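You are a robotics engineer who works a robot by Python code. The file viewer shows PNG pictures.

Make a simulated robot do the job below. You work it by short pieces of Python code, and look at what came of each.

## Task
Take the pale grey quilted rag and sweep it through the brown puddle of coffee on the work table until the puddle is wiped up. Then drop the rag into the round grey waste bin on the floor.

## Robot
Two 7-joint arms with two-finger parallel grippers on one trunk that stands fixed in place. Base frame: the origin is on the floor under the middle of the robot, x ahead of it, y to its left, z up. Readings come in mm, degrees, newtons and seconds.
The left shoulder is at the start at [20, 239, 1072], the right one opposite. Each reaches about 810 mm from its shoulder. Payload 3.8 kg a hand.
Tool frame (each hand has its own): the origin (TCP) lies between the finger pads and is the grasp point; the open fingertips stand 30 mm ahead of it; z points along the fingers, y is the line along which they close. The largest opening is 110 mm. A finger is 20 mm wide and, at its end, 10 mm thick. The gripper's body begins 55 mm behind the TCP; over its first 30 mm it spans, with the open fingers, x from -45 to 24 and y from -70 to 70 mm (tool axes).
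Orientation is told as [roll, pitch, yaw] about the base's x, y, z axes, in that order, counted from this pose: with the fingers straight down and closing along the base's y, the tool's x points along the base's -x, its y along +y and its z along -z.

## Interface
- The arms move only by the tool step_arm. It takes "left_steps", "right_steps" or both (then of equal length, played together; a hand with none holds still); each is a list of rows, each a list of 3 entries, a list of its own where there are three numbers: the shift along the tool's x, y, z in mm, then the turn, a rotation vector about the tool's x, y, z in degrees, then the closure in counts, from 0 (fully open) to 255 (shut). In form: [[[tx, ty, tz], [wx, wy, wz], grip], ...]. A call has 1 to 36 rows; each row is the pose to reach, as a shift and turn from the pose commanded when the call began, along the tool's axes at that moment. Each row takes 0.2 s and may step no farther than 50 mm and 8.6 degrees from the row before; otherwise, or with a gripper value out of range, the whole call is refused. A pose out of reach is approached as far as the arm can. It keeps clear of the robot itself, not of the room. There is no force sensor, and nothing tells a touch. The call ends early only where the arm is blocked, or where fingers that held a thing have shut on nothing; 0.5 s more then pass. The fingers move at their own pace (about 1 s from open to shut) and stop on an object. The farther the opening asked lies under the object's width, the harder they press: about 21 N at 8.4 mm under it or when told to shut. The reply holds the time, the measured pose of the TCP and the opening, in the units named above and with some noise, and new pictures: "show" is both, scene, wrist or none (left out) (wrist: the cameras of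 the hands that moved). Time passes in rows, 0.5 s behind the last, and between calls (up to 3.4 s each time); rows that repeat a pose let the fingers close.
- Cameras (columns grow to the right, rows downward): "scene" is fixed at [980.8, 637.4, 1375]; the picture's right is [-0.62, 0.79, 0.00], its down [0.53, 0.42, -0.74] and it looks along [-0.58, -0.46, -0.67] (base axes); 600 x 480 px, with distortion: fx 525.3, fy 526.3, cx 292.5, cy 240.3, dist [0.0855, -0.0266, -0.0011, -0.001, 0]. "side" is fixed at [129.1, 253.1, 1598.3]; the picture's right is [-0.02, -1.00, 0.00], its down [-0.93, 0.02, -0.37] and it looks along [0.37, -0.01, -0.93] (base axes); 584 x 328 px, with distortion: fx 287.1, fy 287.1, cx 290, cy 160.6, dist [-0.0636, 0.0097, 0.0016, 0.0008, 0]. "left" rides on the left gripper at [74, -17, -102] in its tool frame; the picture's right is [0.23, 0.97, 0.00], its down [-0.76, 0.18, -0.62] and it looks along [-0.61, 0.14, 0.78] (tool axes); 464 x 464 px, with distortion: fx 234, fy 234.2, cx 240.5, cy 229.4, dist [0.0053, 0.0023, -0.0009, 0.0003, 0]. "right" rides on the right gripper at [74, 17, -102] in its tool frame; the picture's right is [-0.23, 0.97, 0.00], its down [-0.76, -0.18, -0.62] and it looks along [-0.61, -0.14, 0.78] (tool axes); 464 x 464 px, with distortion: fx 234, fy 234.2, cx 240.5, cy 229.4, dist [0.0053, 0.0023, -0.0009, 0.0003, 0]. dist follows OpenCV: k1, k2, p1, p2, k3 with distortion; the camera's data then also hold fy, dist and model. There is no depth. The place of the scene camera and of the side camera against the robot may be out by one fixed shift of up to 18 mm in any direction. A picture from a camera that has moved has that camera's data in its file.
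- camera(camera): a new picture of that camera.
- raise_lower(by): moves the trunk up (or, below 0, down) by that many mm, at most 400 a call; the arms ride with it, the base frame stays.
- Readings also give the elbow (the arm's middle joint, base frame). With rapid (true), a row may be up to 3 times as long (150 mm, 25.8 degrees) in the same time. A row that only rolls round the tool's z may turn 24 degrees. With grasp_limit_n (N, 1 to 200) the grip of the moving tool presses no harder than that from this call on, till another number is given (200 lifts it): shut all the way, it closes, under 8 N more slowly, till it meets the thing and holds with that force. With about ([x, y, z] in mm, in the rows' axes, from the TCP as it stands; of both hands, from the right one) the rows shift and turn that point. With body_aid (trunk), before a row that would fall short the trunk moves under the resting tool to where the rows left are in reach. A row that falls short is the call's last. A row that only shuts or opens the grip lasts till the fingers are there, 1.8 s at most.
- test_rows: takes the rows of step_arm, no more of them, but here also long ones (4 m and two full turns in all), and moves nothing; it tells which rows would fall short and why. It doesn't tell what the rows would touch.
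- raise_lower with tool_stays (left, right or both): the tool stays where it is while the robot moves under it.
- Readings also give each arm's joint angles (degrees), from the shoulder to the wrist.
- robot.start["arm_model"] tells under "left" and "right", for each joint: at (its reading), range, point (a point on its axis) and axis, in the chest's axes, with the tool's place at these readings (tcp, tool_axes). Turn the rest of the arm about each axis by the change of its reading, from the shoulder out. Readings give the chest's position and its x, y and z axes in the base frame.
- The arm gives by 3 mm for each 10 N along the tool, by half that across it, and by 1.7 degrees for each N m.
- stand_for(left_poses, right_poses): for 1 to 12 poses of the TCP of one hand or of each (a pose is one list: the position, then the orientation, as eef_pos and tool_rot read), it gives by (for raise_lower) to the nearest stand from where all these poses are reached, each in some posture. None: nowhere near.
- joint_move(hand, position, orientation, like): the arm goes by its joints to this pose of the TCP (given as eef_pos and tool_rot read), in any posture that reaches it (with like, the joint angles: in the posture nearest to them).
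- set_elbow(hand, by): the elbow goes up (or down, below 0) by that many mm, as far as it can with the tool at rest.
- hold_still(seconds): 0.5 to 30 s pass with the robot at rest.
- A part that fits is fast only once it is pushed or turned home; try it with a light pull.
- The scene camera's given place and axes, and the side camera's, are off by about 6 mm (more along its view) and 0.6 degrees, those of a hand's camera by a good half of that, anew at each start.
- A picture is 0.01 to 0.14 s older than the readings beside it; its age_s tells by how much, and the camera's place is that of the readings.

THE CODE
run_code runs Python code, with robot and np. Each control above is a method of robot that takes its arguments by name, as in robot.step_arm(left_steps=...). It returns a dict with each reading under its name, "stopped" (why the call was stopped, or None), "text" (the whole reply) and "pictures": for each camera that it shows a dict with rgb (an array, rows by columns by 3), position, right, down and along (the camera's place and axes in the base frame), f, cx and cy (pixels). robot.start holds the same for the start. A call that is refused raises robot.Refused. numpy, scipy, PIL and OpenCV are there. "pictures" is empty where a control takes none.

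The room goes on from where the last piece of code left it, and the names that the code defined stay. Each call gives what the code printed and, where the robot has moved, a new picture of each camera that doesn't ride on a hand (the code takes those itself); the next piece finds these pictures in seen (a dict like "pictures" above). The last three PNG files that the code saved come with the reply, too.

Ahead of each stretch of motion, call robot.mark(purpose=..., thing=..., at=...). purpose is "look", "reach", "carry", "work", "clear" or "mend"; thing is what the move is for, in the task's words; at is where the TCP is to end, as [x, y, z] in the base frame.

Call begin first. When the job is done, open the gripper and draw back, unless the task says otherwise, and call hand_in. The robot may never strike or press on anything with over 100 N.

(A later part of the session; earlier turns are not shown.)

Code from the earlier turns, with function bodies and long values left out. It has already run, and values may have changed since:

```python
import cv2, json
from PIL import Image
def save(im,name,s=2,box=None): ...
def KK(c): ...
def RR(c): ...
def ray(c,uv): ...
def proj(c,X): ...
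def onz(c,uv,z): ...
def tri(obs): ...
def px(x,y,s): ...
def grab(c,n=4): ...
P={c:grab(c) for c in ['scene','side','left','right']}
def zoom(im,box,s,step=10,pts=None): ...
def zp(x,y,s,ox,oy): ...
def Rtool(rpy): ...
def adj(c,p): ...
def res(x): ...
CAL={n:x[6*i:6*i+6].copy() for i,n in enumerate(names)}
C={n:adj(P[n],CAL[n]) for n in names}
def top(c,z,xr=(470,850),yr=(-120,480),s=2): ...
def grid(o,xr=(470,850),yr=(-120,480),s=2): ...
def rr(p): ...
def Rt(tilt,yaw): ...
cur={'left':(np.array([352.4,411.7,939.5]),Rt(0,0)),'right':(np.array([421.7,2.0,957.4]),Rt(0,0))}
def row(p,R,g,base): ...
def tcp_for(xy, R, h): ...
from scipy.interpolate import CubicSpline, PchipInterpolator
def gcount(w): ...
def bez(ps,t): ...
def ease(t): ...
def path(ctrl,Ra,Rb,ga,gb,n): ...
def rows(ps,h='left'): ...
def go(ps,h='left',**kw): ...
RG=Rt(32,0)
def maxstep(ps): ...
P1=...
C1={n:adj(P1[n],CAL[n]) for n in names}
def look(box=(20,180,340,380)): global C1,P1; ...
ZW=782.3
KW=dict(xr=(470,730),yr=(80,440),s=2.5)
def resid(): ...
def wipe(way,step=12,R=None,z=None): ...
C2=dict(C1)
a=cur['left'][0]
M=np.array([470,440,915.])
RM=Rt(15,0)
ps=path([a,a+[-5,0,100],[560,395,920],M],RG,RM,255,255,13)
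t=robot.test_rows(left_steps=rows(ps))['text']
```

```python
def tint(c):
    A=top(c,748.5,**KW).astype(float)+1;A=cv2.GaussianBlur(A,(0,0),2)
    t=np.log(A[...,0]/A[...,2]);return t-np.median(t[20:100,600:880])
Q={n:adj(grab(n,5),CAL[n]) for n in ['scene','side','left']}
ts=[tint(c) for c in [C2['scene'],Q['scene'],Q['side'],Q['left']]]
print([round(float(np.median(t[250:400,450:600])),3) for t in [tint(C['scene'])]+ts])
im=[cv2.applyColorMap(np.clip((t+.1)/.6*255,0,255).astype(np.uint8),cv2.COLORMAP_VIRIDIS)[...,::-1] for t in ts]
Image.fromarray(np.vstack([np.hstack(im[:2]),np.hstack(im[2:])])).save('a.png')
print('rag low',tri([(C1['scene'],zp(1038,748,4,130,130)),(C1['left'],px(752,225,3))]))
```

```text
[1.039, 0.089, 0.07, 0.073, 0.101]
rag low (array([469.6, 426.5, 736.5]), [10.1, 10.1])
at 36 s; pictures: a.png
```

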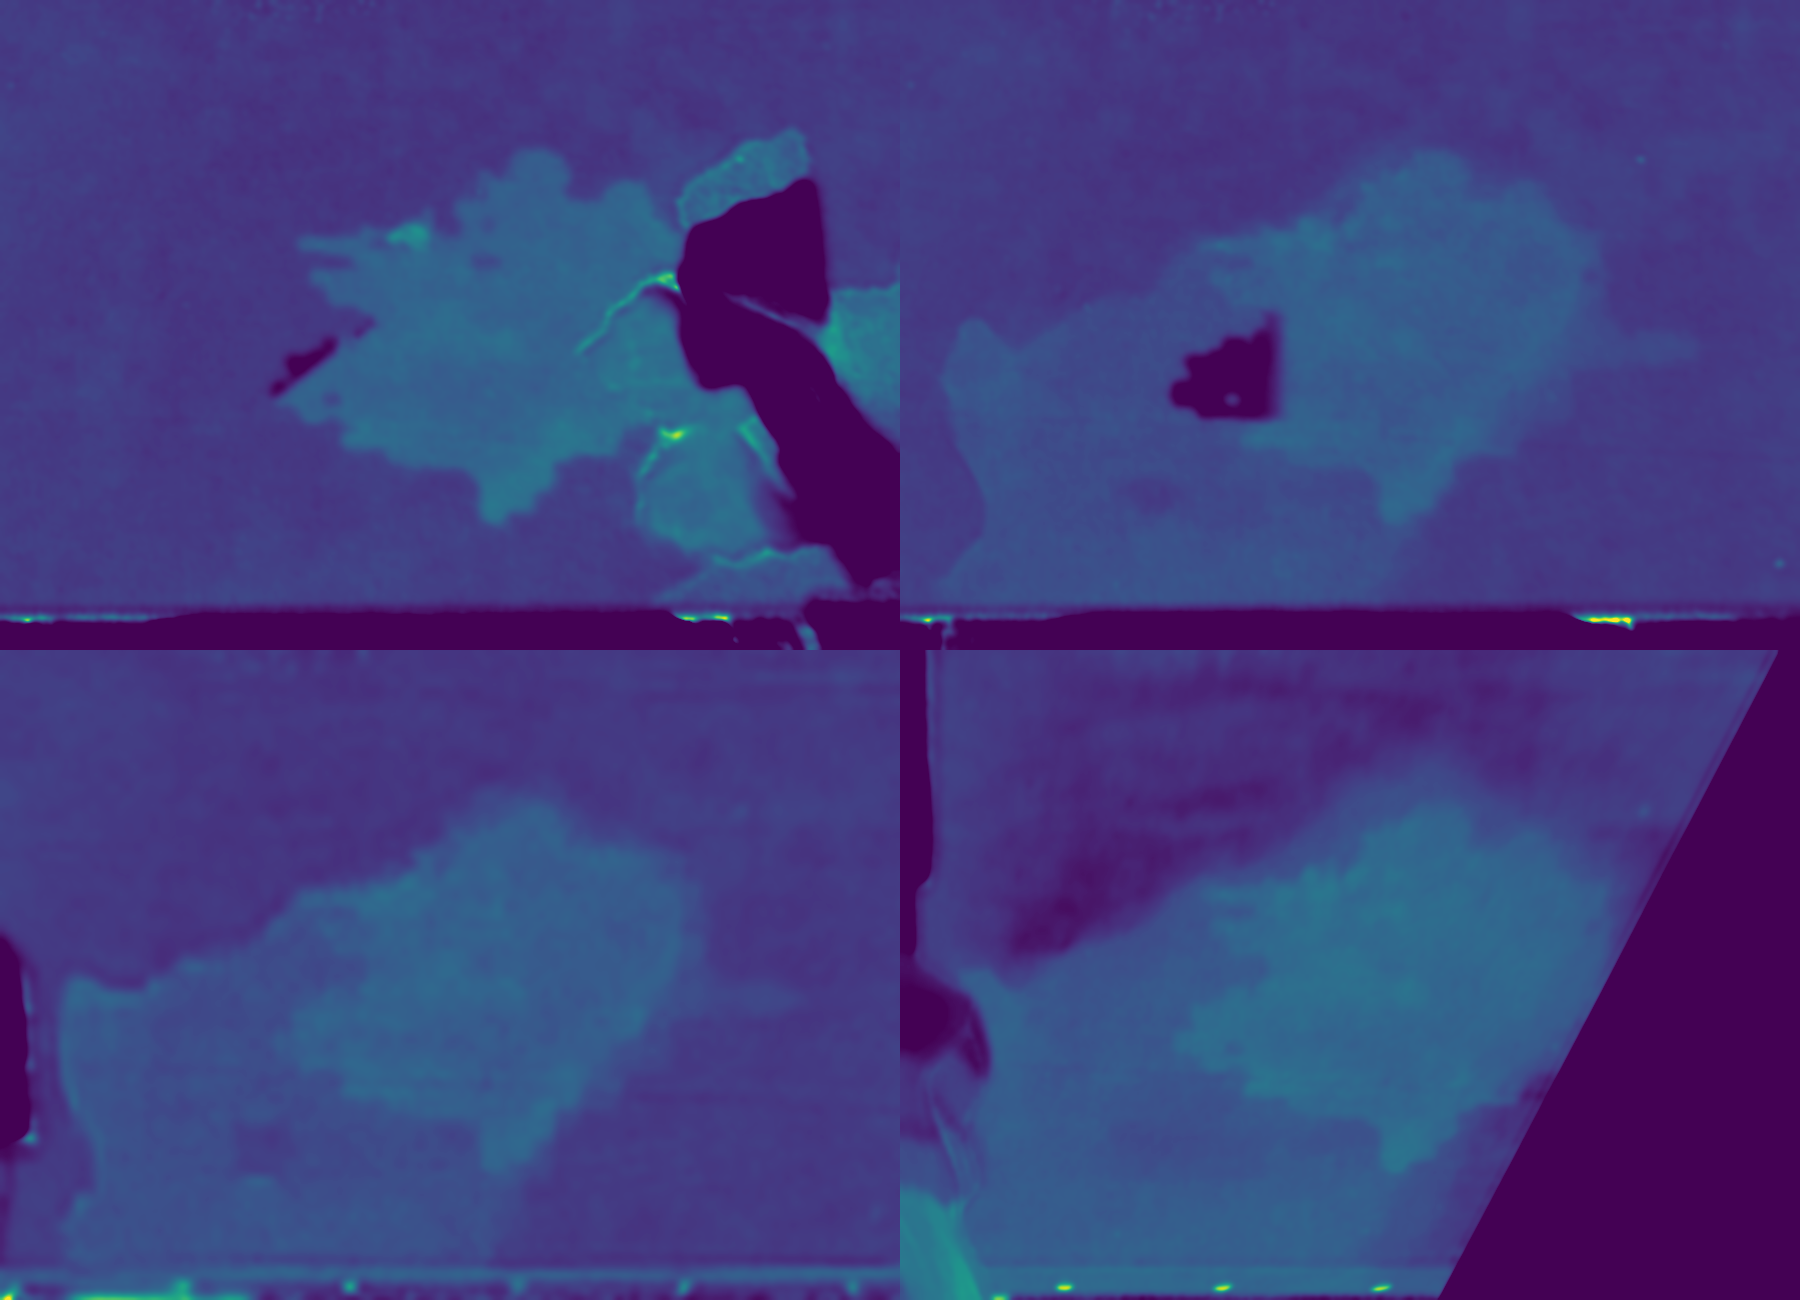

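```python
B=np.array([297,503,390.]);RB=Rt(10,0)
ps=path([cur['left'][0],[310,505,915],[290,505,800],B],cur['left'][1],RB,255,255,25)
t=robot.test_rows(left_steps=rows(ps))['text'];print(t,maxstep(ps))
if t.startswith('every'):
    robot.mark(purpose='carry',thing='pale grey quilted rag',at=B.tolist())
    r=go(ps);look((170,220,540,480));save(P1['side']['rgb'],'c.png',5,(150,80,360,290))
```

```text
every row is in reach 43.9604309602628
clock: 41.9
left_eef_pos: [298.3, 502.1, 389.9]
left_tool_rot: [0.0, -10.1, 0.2]
left_grip_width: 4.3
left_joint angles: [22.8, 41.0, -78.2, 33.0, 104.1, -20.9, -24.4]
left_elbow: [130.3, 430.1, 834.1]
right_eef_pos: [421.7, 3.5, 957.2]
right_tool_rot: [0.0, 0.0, 0.1]
right_grip_width: 110.0
right_joint angles: [88.7, 11.7, -75.0, 91.8, -90.9, 104.8, -100.2]
right_elbow: [340.6, -277.9, 1072.9]
left joints allow a turn about the tool's z of: [150.0, -220.0]
trunk travel left (down, up): [-169.0, 401.0]
chest position: [-0.8, 0.5, 1071.4]
chest axes: [[1.0, 0.0, 0.0], [0.0, 1.0, 0.0], [0.0, 0.0, 1.0]]
aim [297. 503. 390.] stopped None
at 43 s; pictures: scene, side, a.png, b.png, c.png
```

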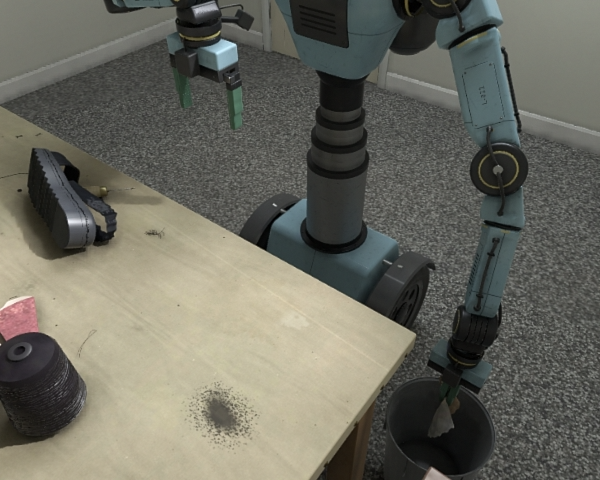

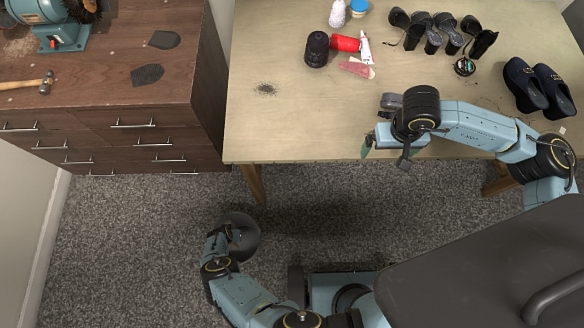

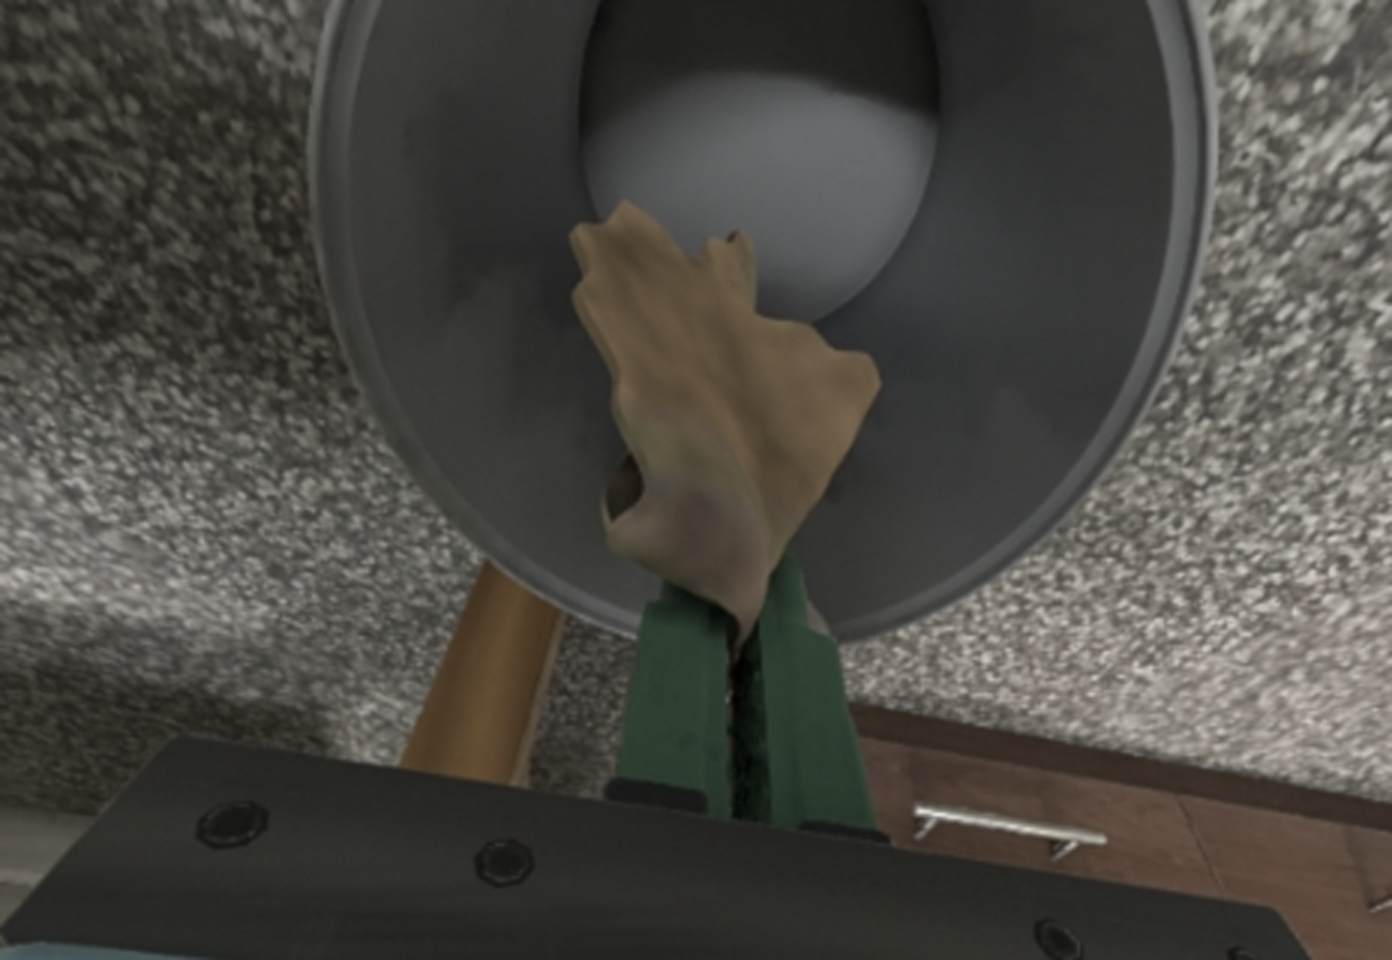

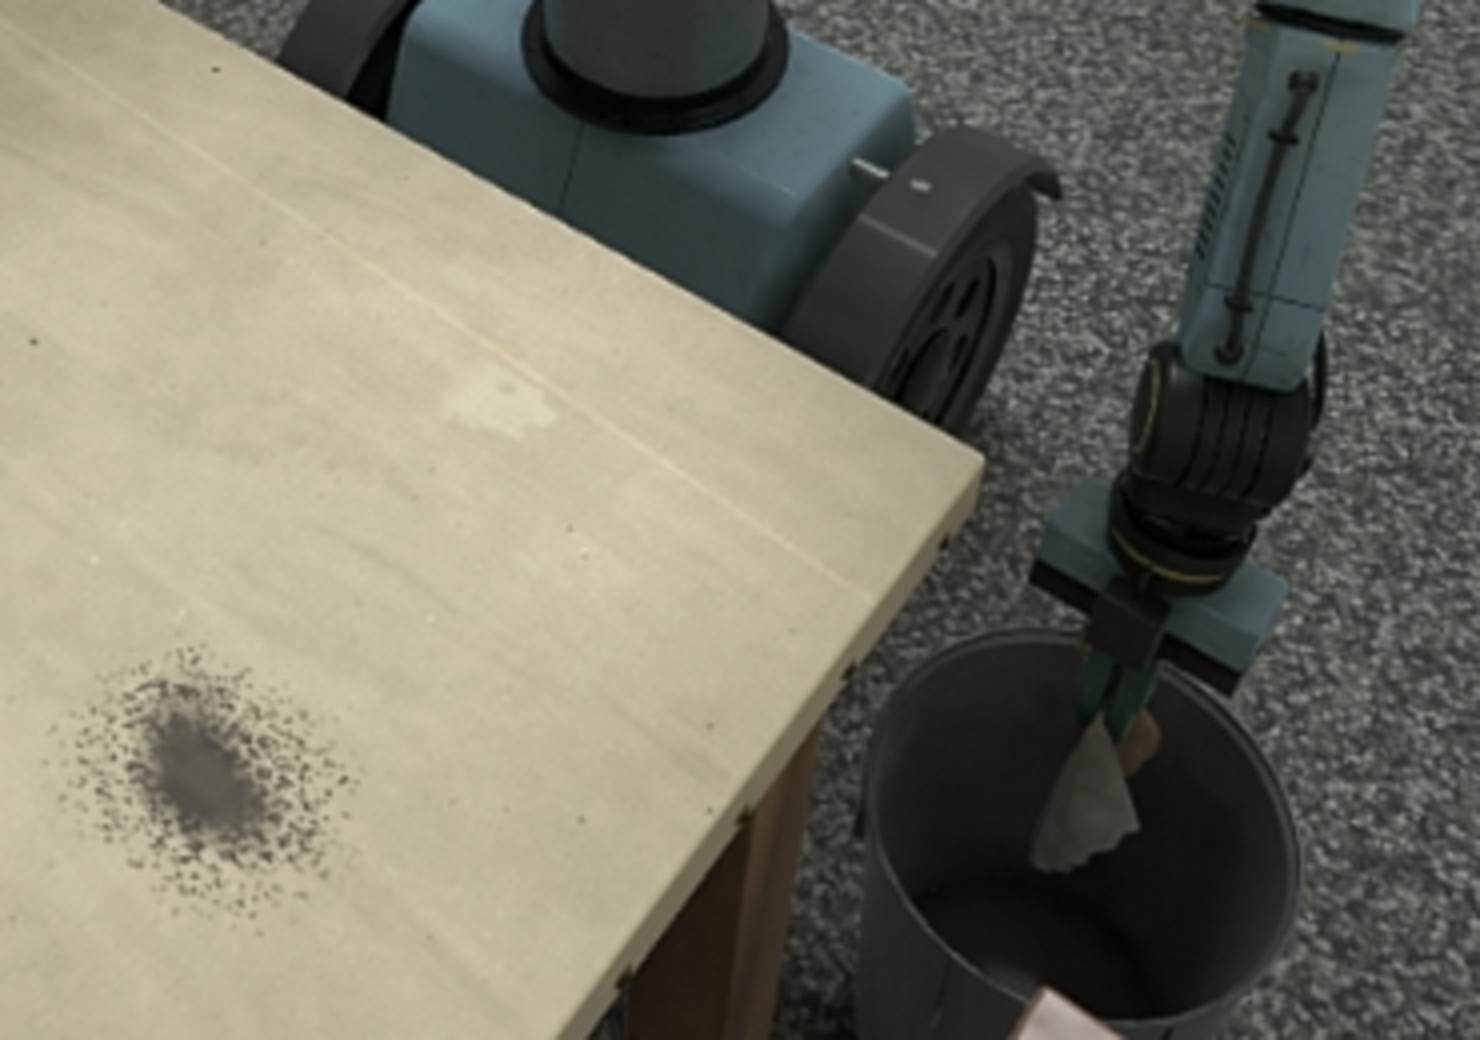

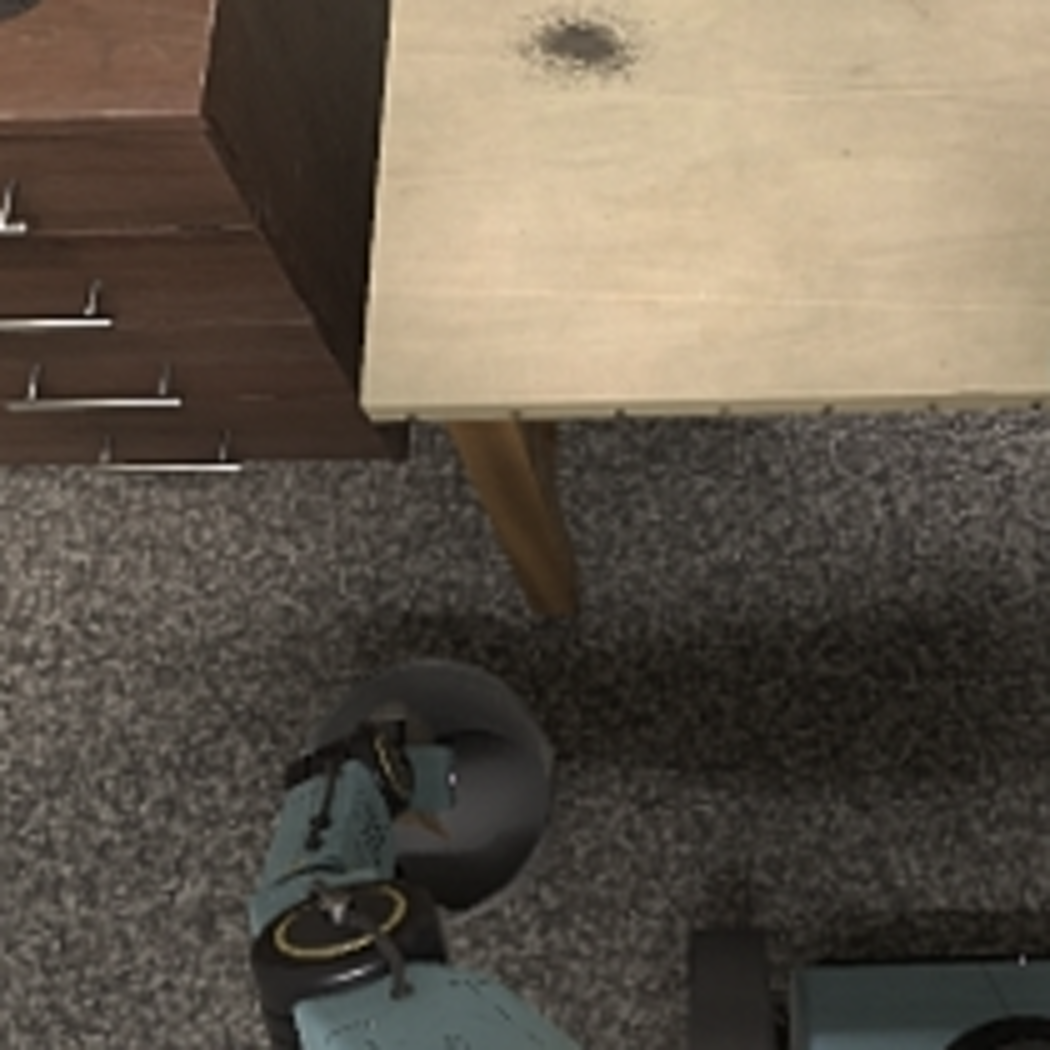

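```python
robot.mark(purpose='clear',thing='pale grey quilted rag',at=B.tolist())
r=go([(B,RB,0)]);look((340,300,540,480))
```

```text
clock: 44.0
left_eef_pos: [298.2, 502.6, 390.2]
left_tool_rot: [0.1, -10.1, 0.2]
left_grip_width: 110.1
left_joint angles: [22.7, 41.1, -78.2, 33.1, 104.0, -20.9, -24.4]
left_elbow: [126.4, 430.8, 831.3]
right_eef_pos: [421.7, 3.5, 957.2]
right_tool_rot: [0.0, 0.0, 0.1]
right_grip_width: 110.0
right_joint angles: [88.7, 11.7, -75.0, 91.8, -90.9, 104.8, -100.2]
right_elbow: [340.6, -277.9, 1072.9]
left joints allow a turn about the tool's z of: [150.0, -220.0]
trunk travel left (down, up): [-169.0, 401.0]
chest position: [-0.8, 0.5, 1071.4]
chest axes: [[1.0, 0.0, 0.0], [0.0, 1.0, 0.0], [0.0, 0.0, 1.0]]
aim [297. 503. 390.] stopped None
at 44 s; pictures: scene, side, a.png, b.png
```

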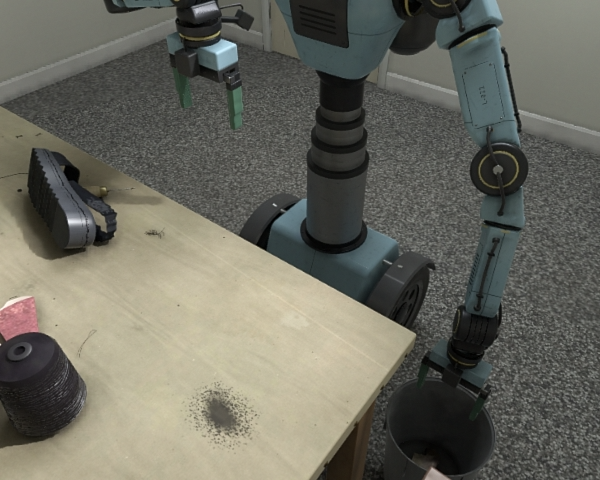

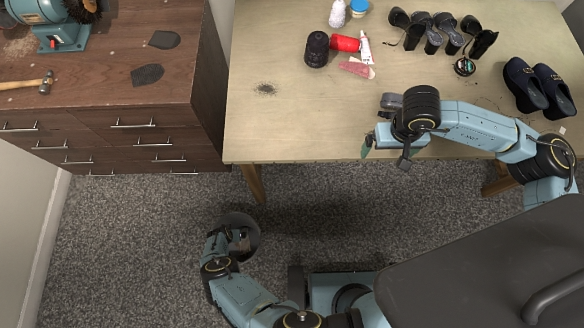

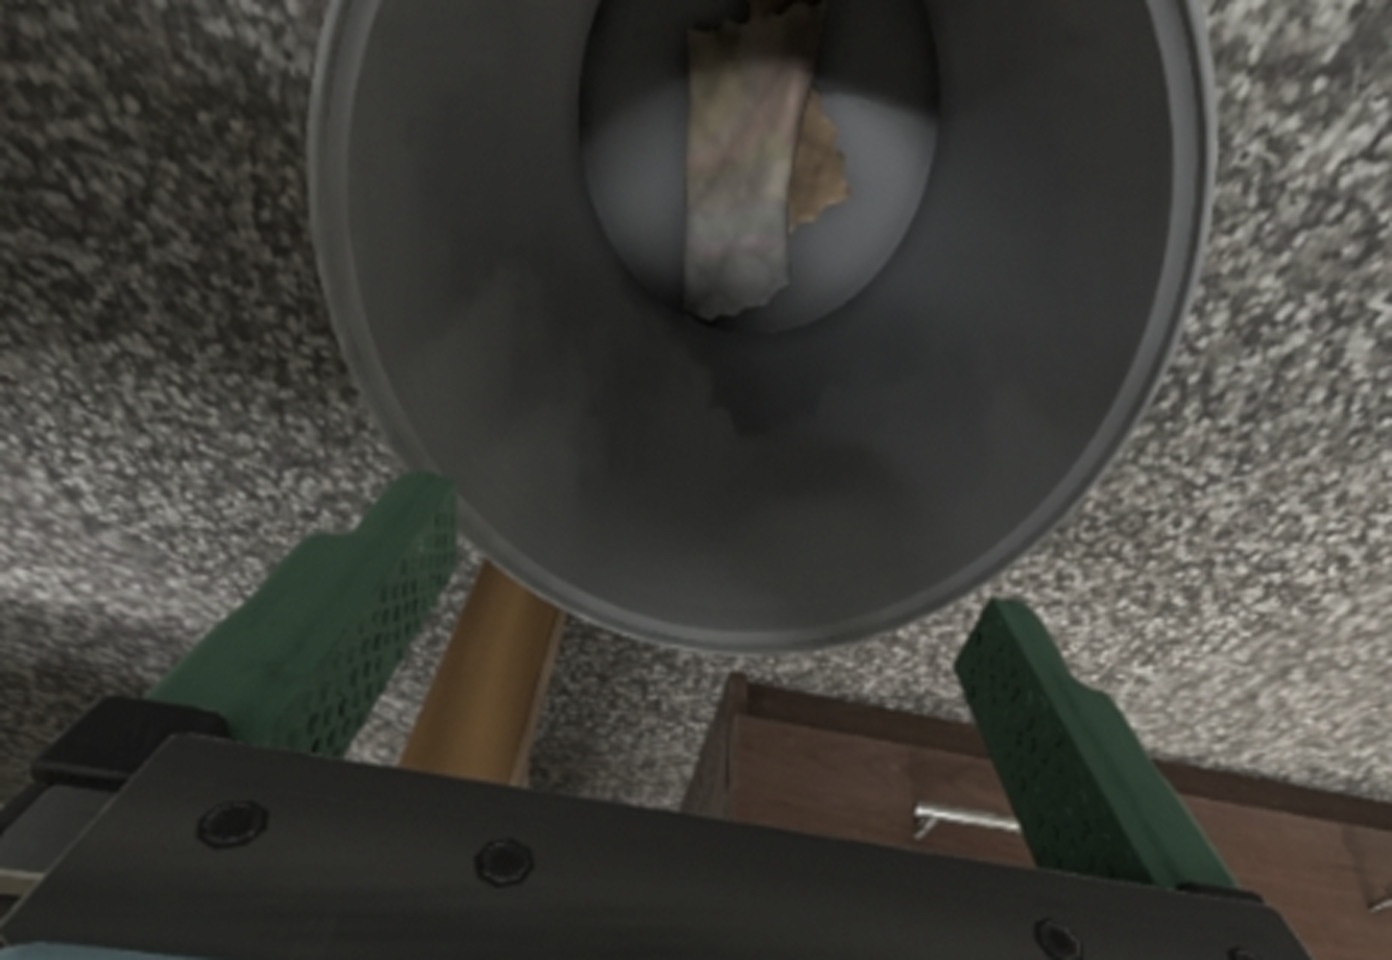

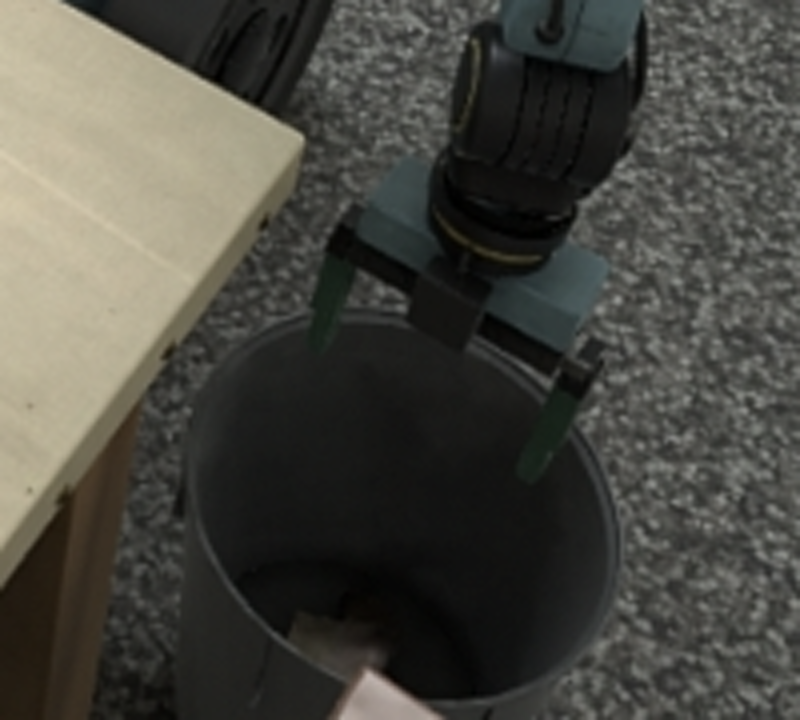

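```python
E=np.array([297,503,620.])
ps=path([B,E],RB,RB,0,0,9)
robot.mark(purpose='clear',thing='round grey waste bin',at=E.tolist())
r=go(ps);look((0,130,520,480))
save(np.vstack([P['side']['rgb'],P1['side']['rgb']]),'c.png',2)
save(np.hstack([P['scene']['rgb'],P1['scene']['rgb']]),'b.png',1.5)
```

```text
clock: 46.2
left_eef_pos: [295.6, 503.9, 620.4]
left_tool_rot: [0.1, -10.1, 0.2]
left_grip_width: 110.1
left_joint angles: [43.1, 83.7, -90.6, 99.5, 66.6, -35.8, 28.2]
left_elbow: [62.5, 555.6, 1022.3]
right_eef_pos: [421.6, 3.5, 957.2]
right_tool_rot: [0.0, 0.0, 0.1]
right_grip_width: 110.0
right_joint angles: [88.6, 11.7, -75.0, 91.8, -90.9, 104.8, -100.2]
right_elbow: [340.6, -277.9, 1072.9]
left joints allow a turn about the tool's z of: [200.0, -140.0]
trunk travel left (down, up): [-169.0, 401.0]
chest position: [-0.9, 0.5, 1071.9]
chest axes: [[1.0, 0.0, 0.0001], [0.0, 1.0, 0.0], [-0.0001, 0.0, 1.0]]
aim [297. 503. 620.] stopped None
at 46 s; pictures: scene, side, a.png, c.png, b.png
```

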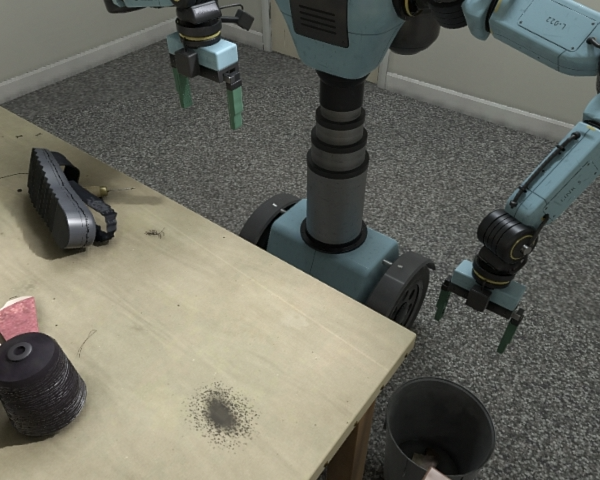

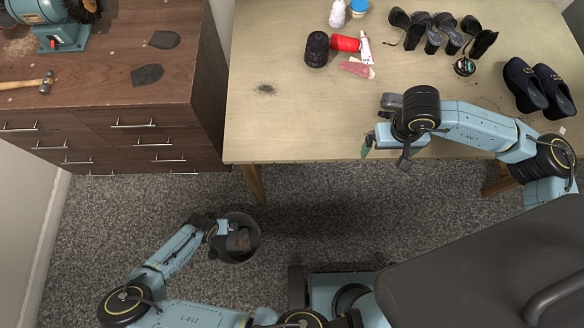

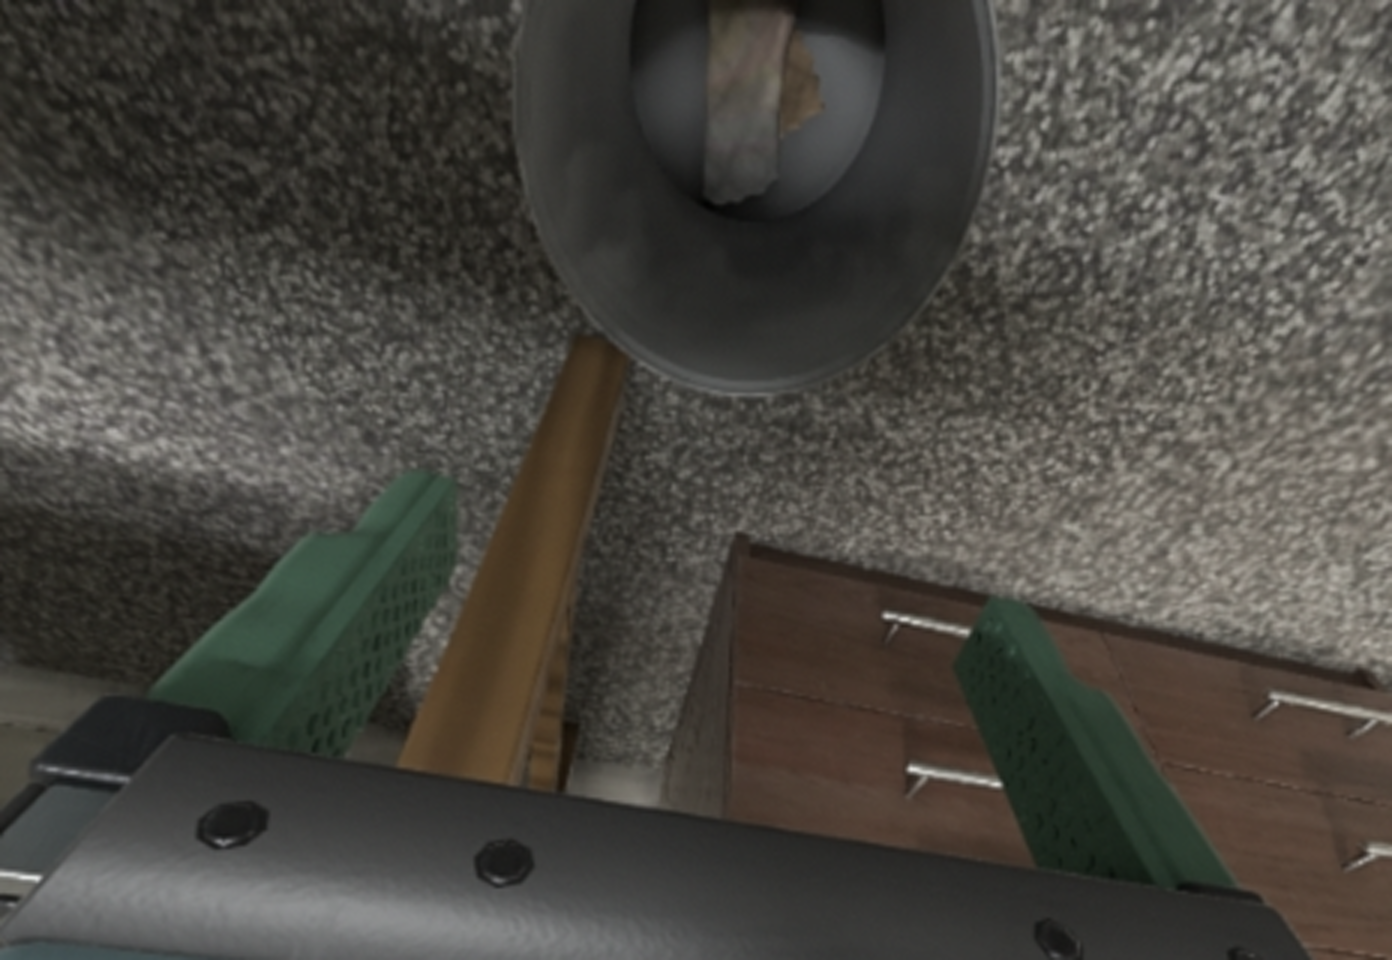

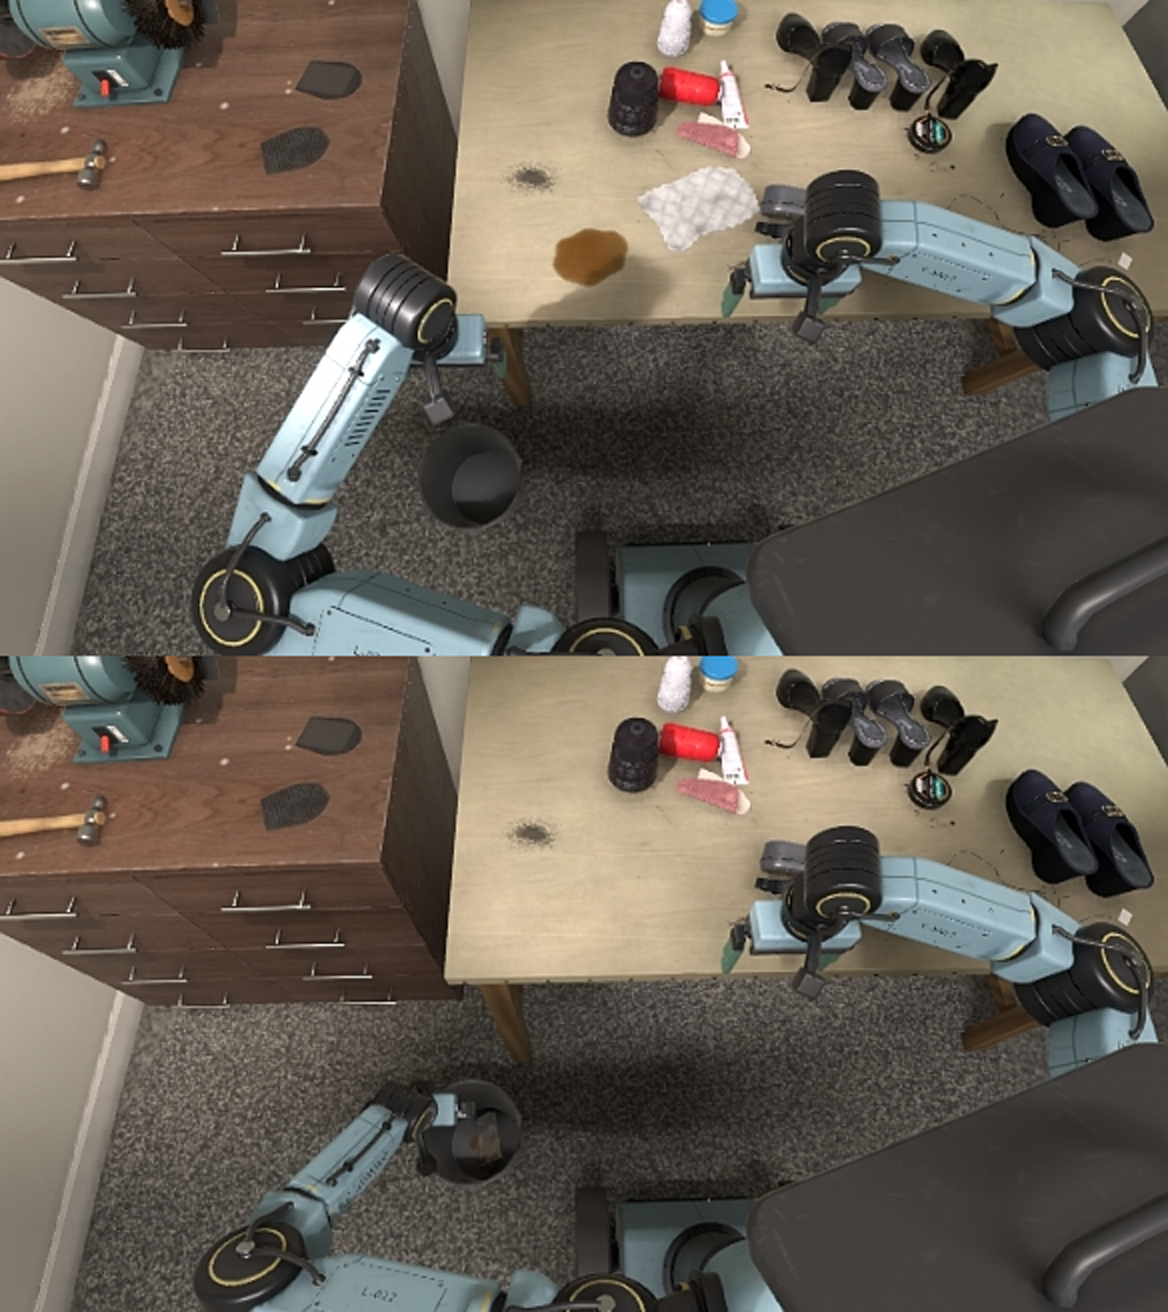

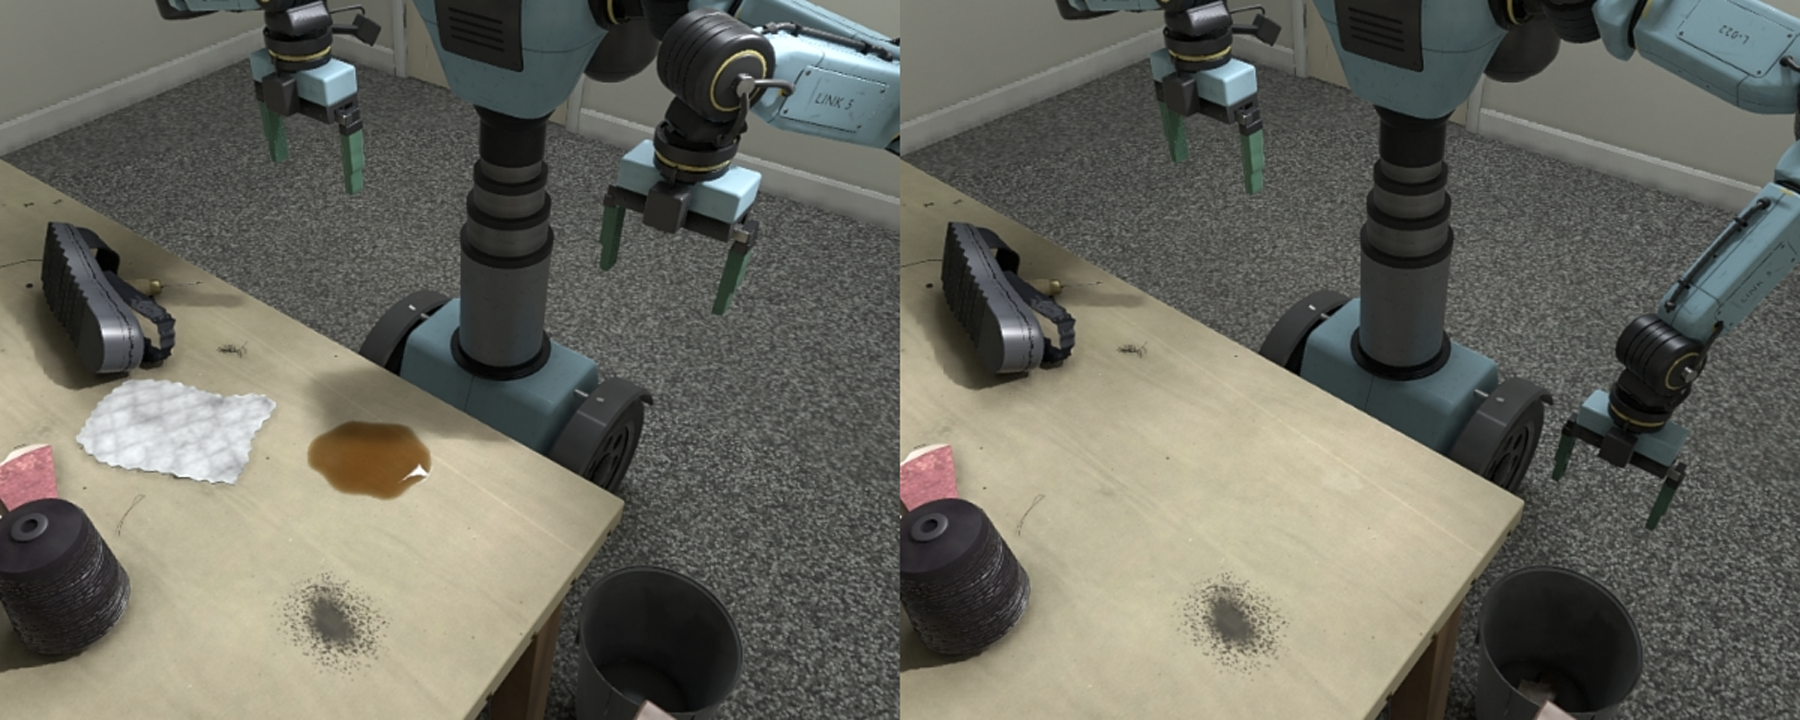

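Request:
hand_in()

```text
Handed in.
```

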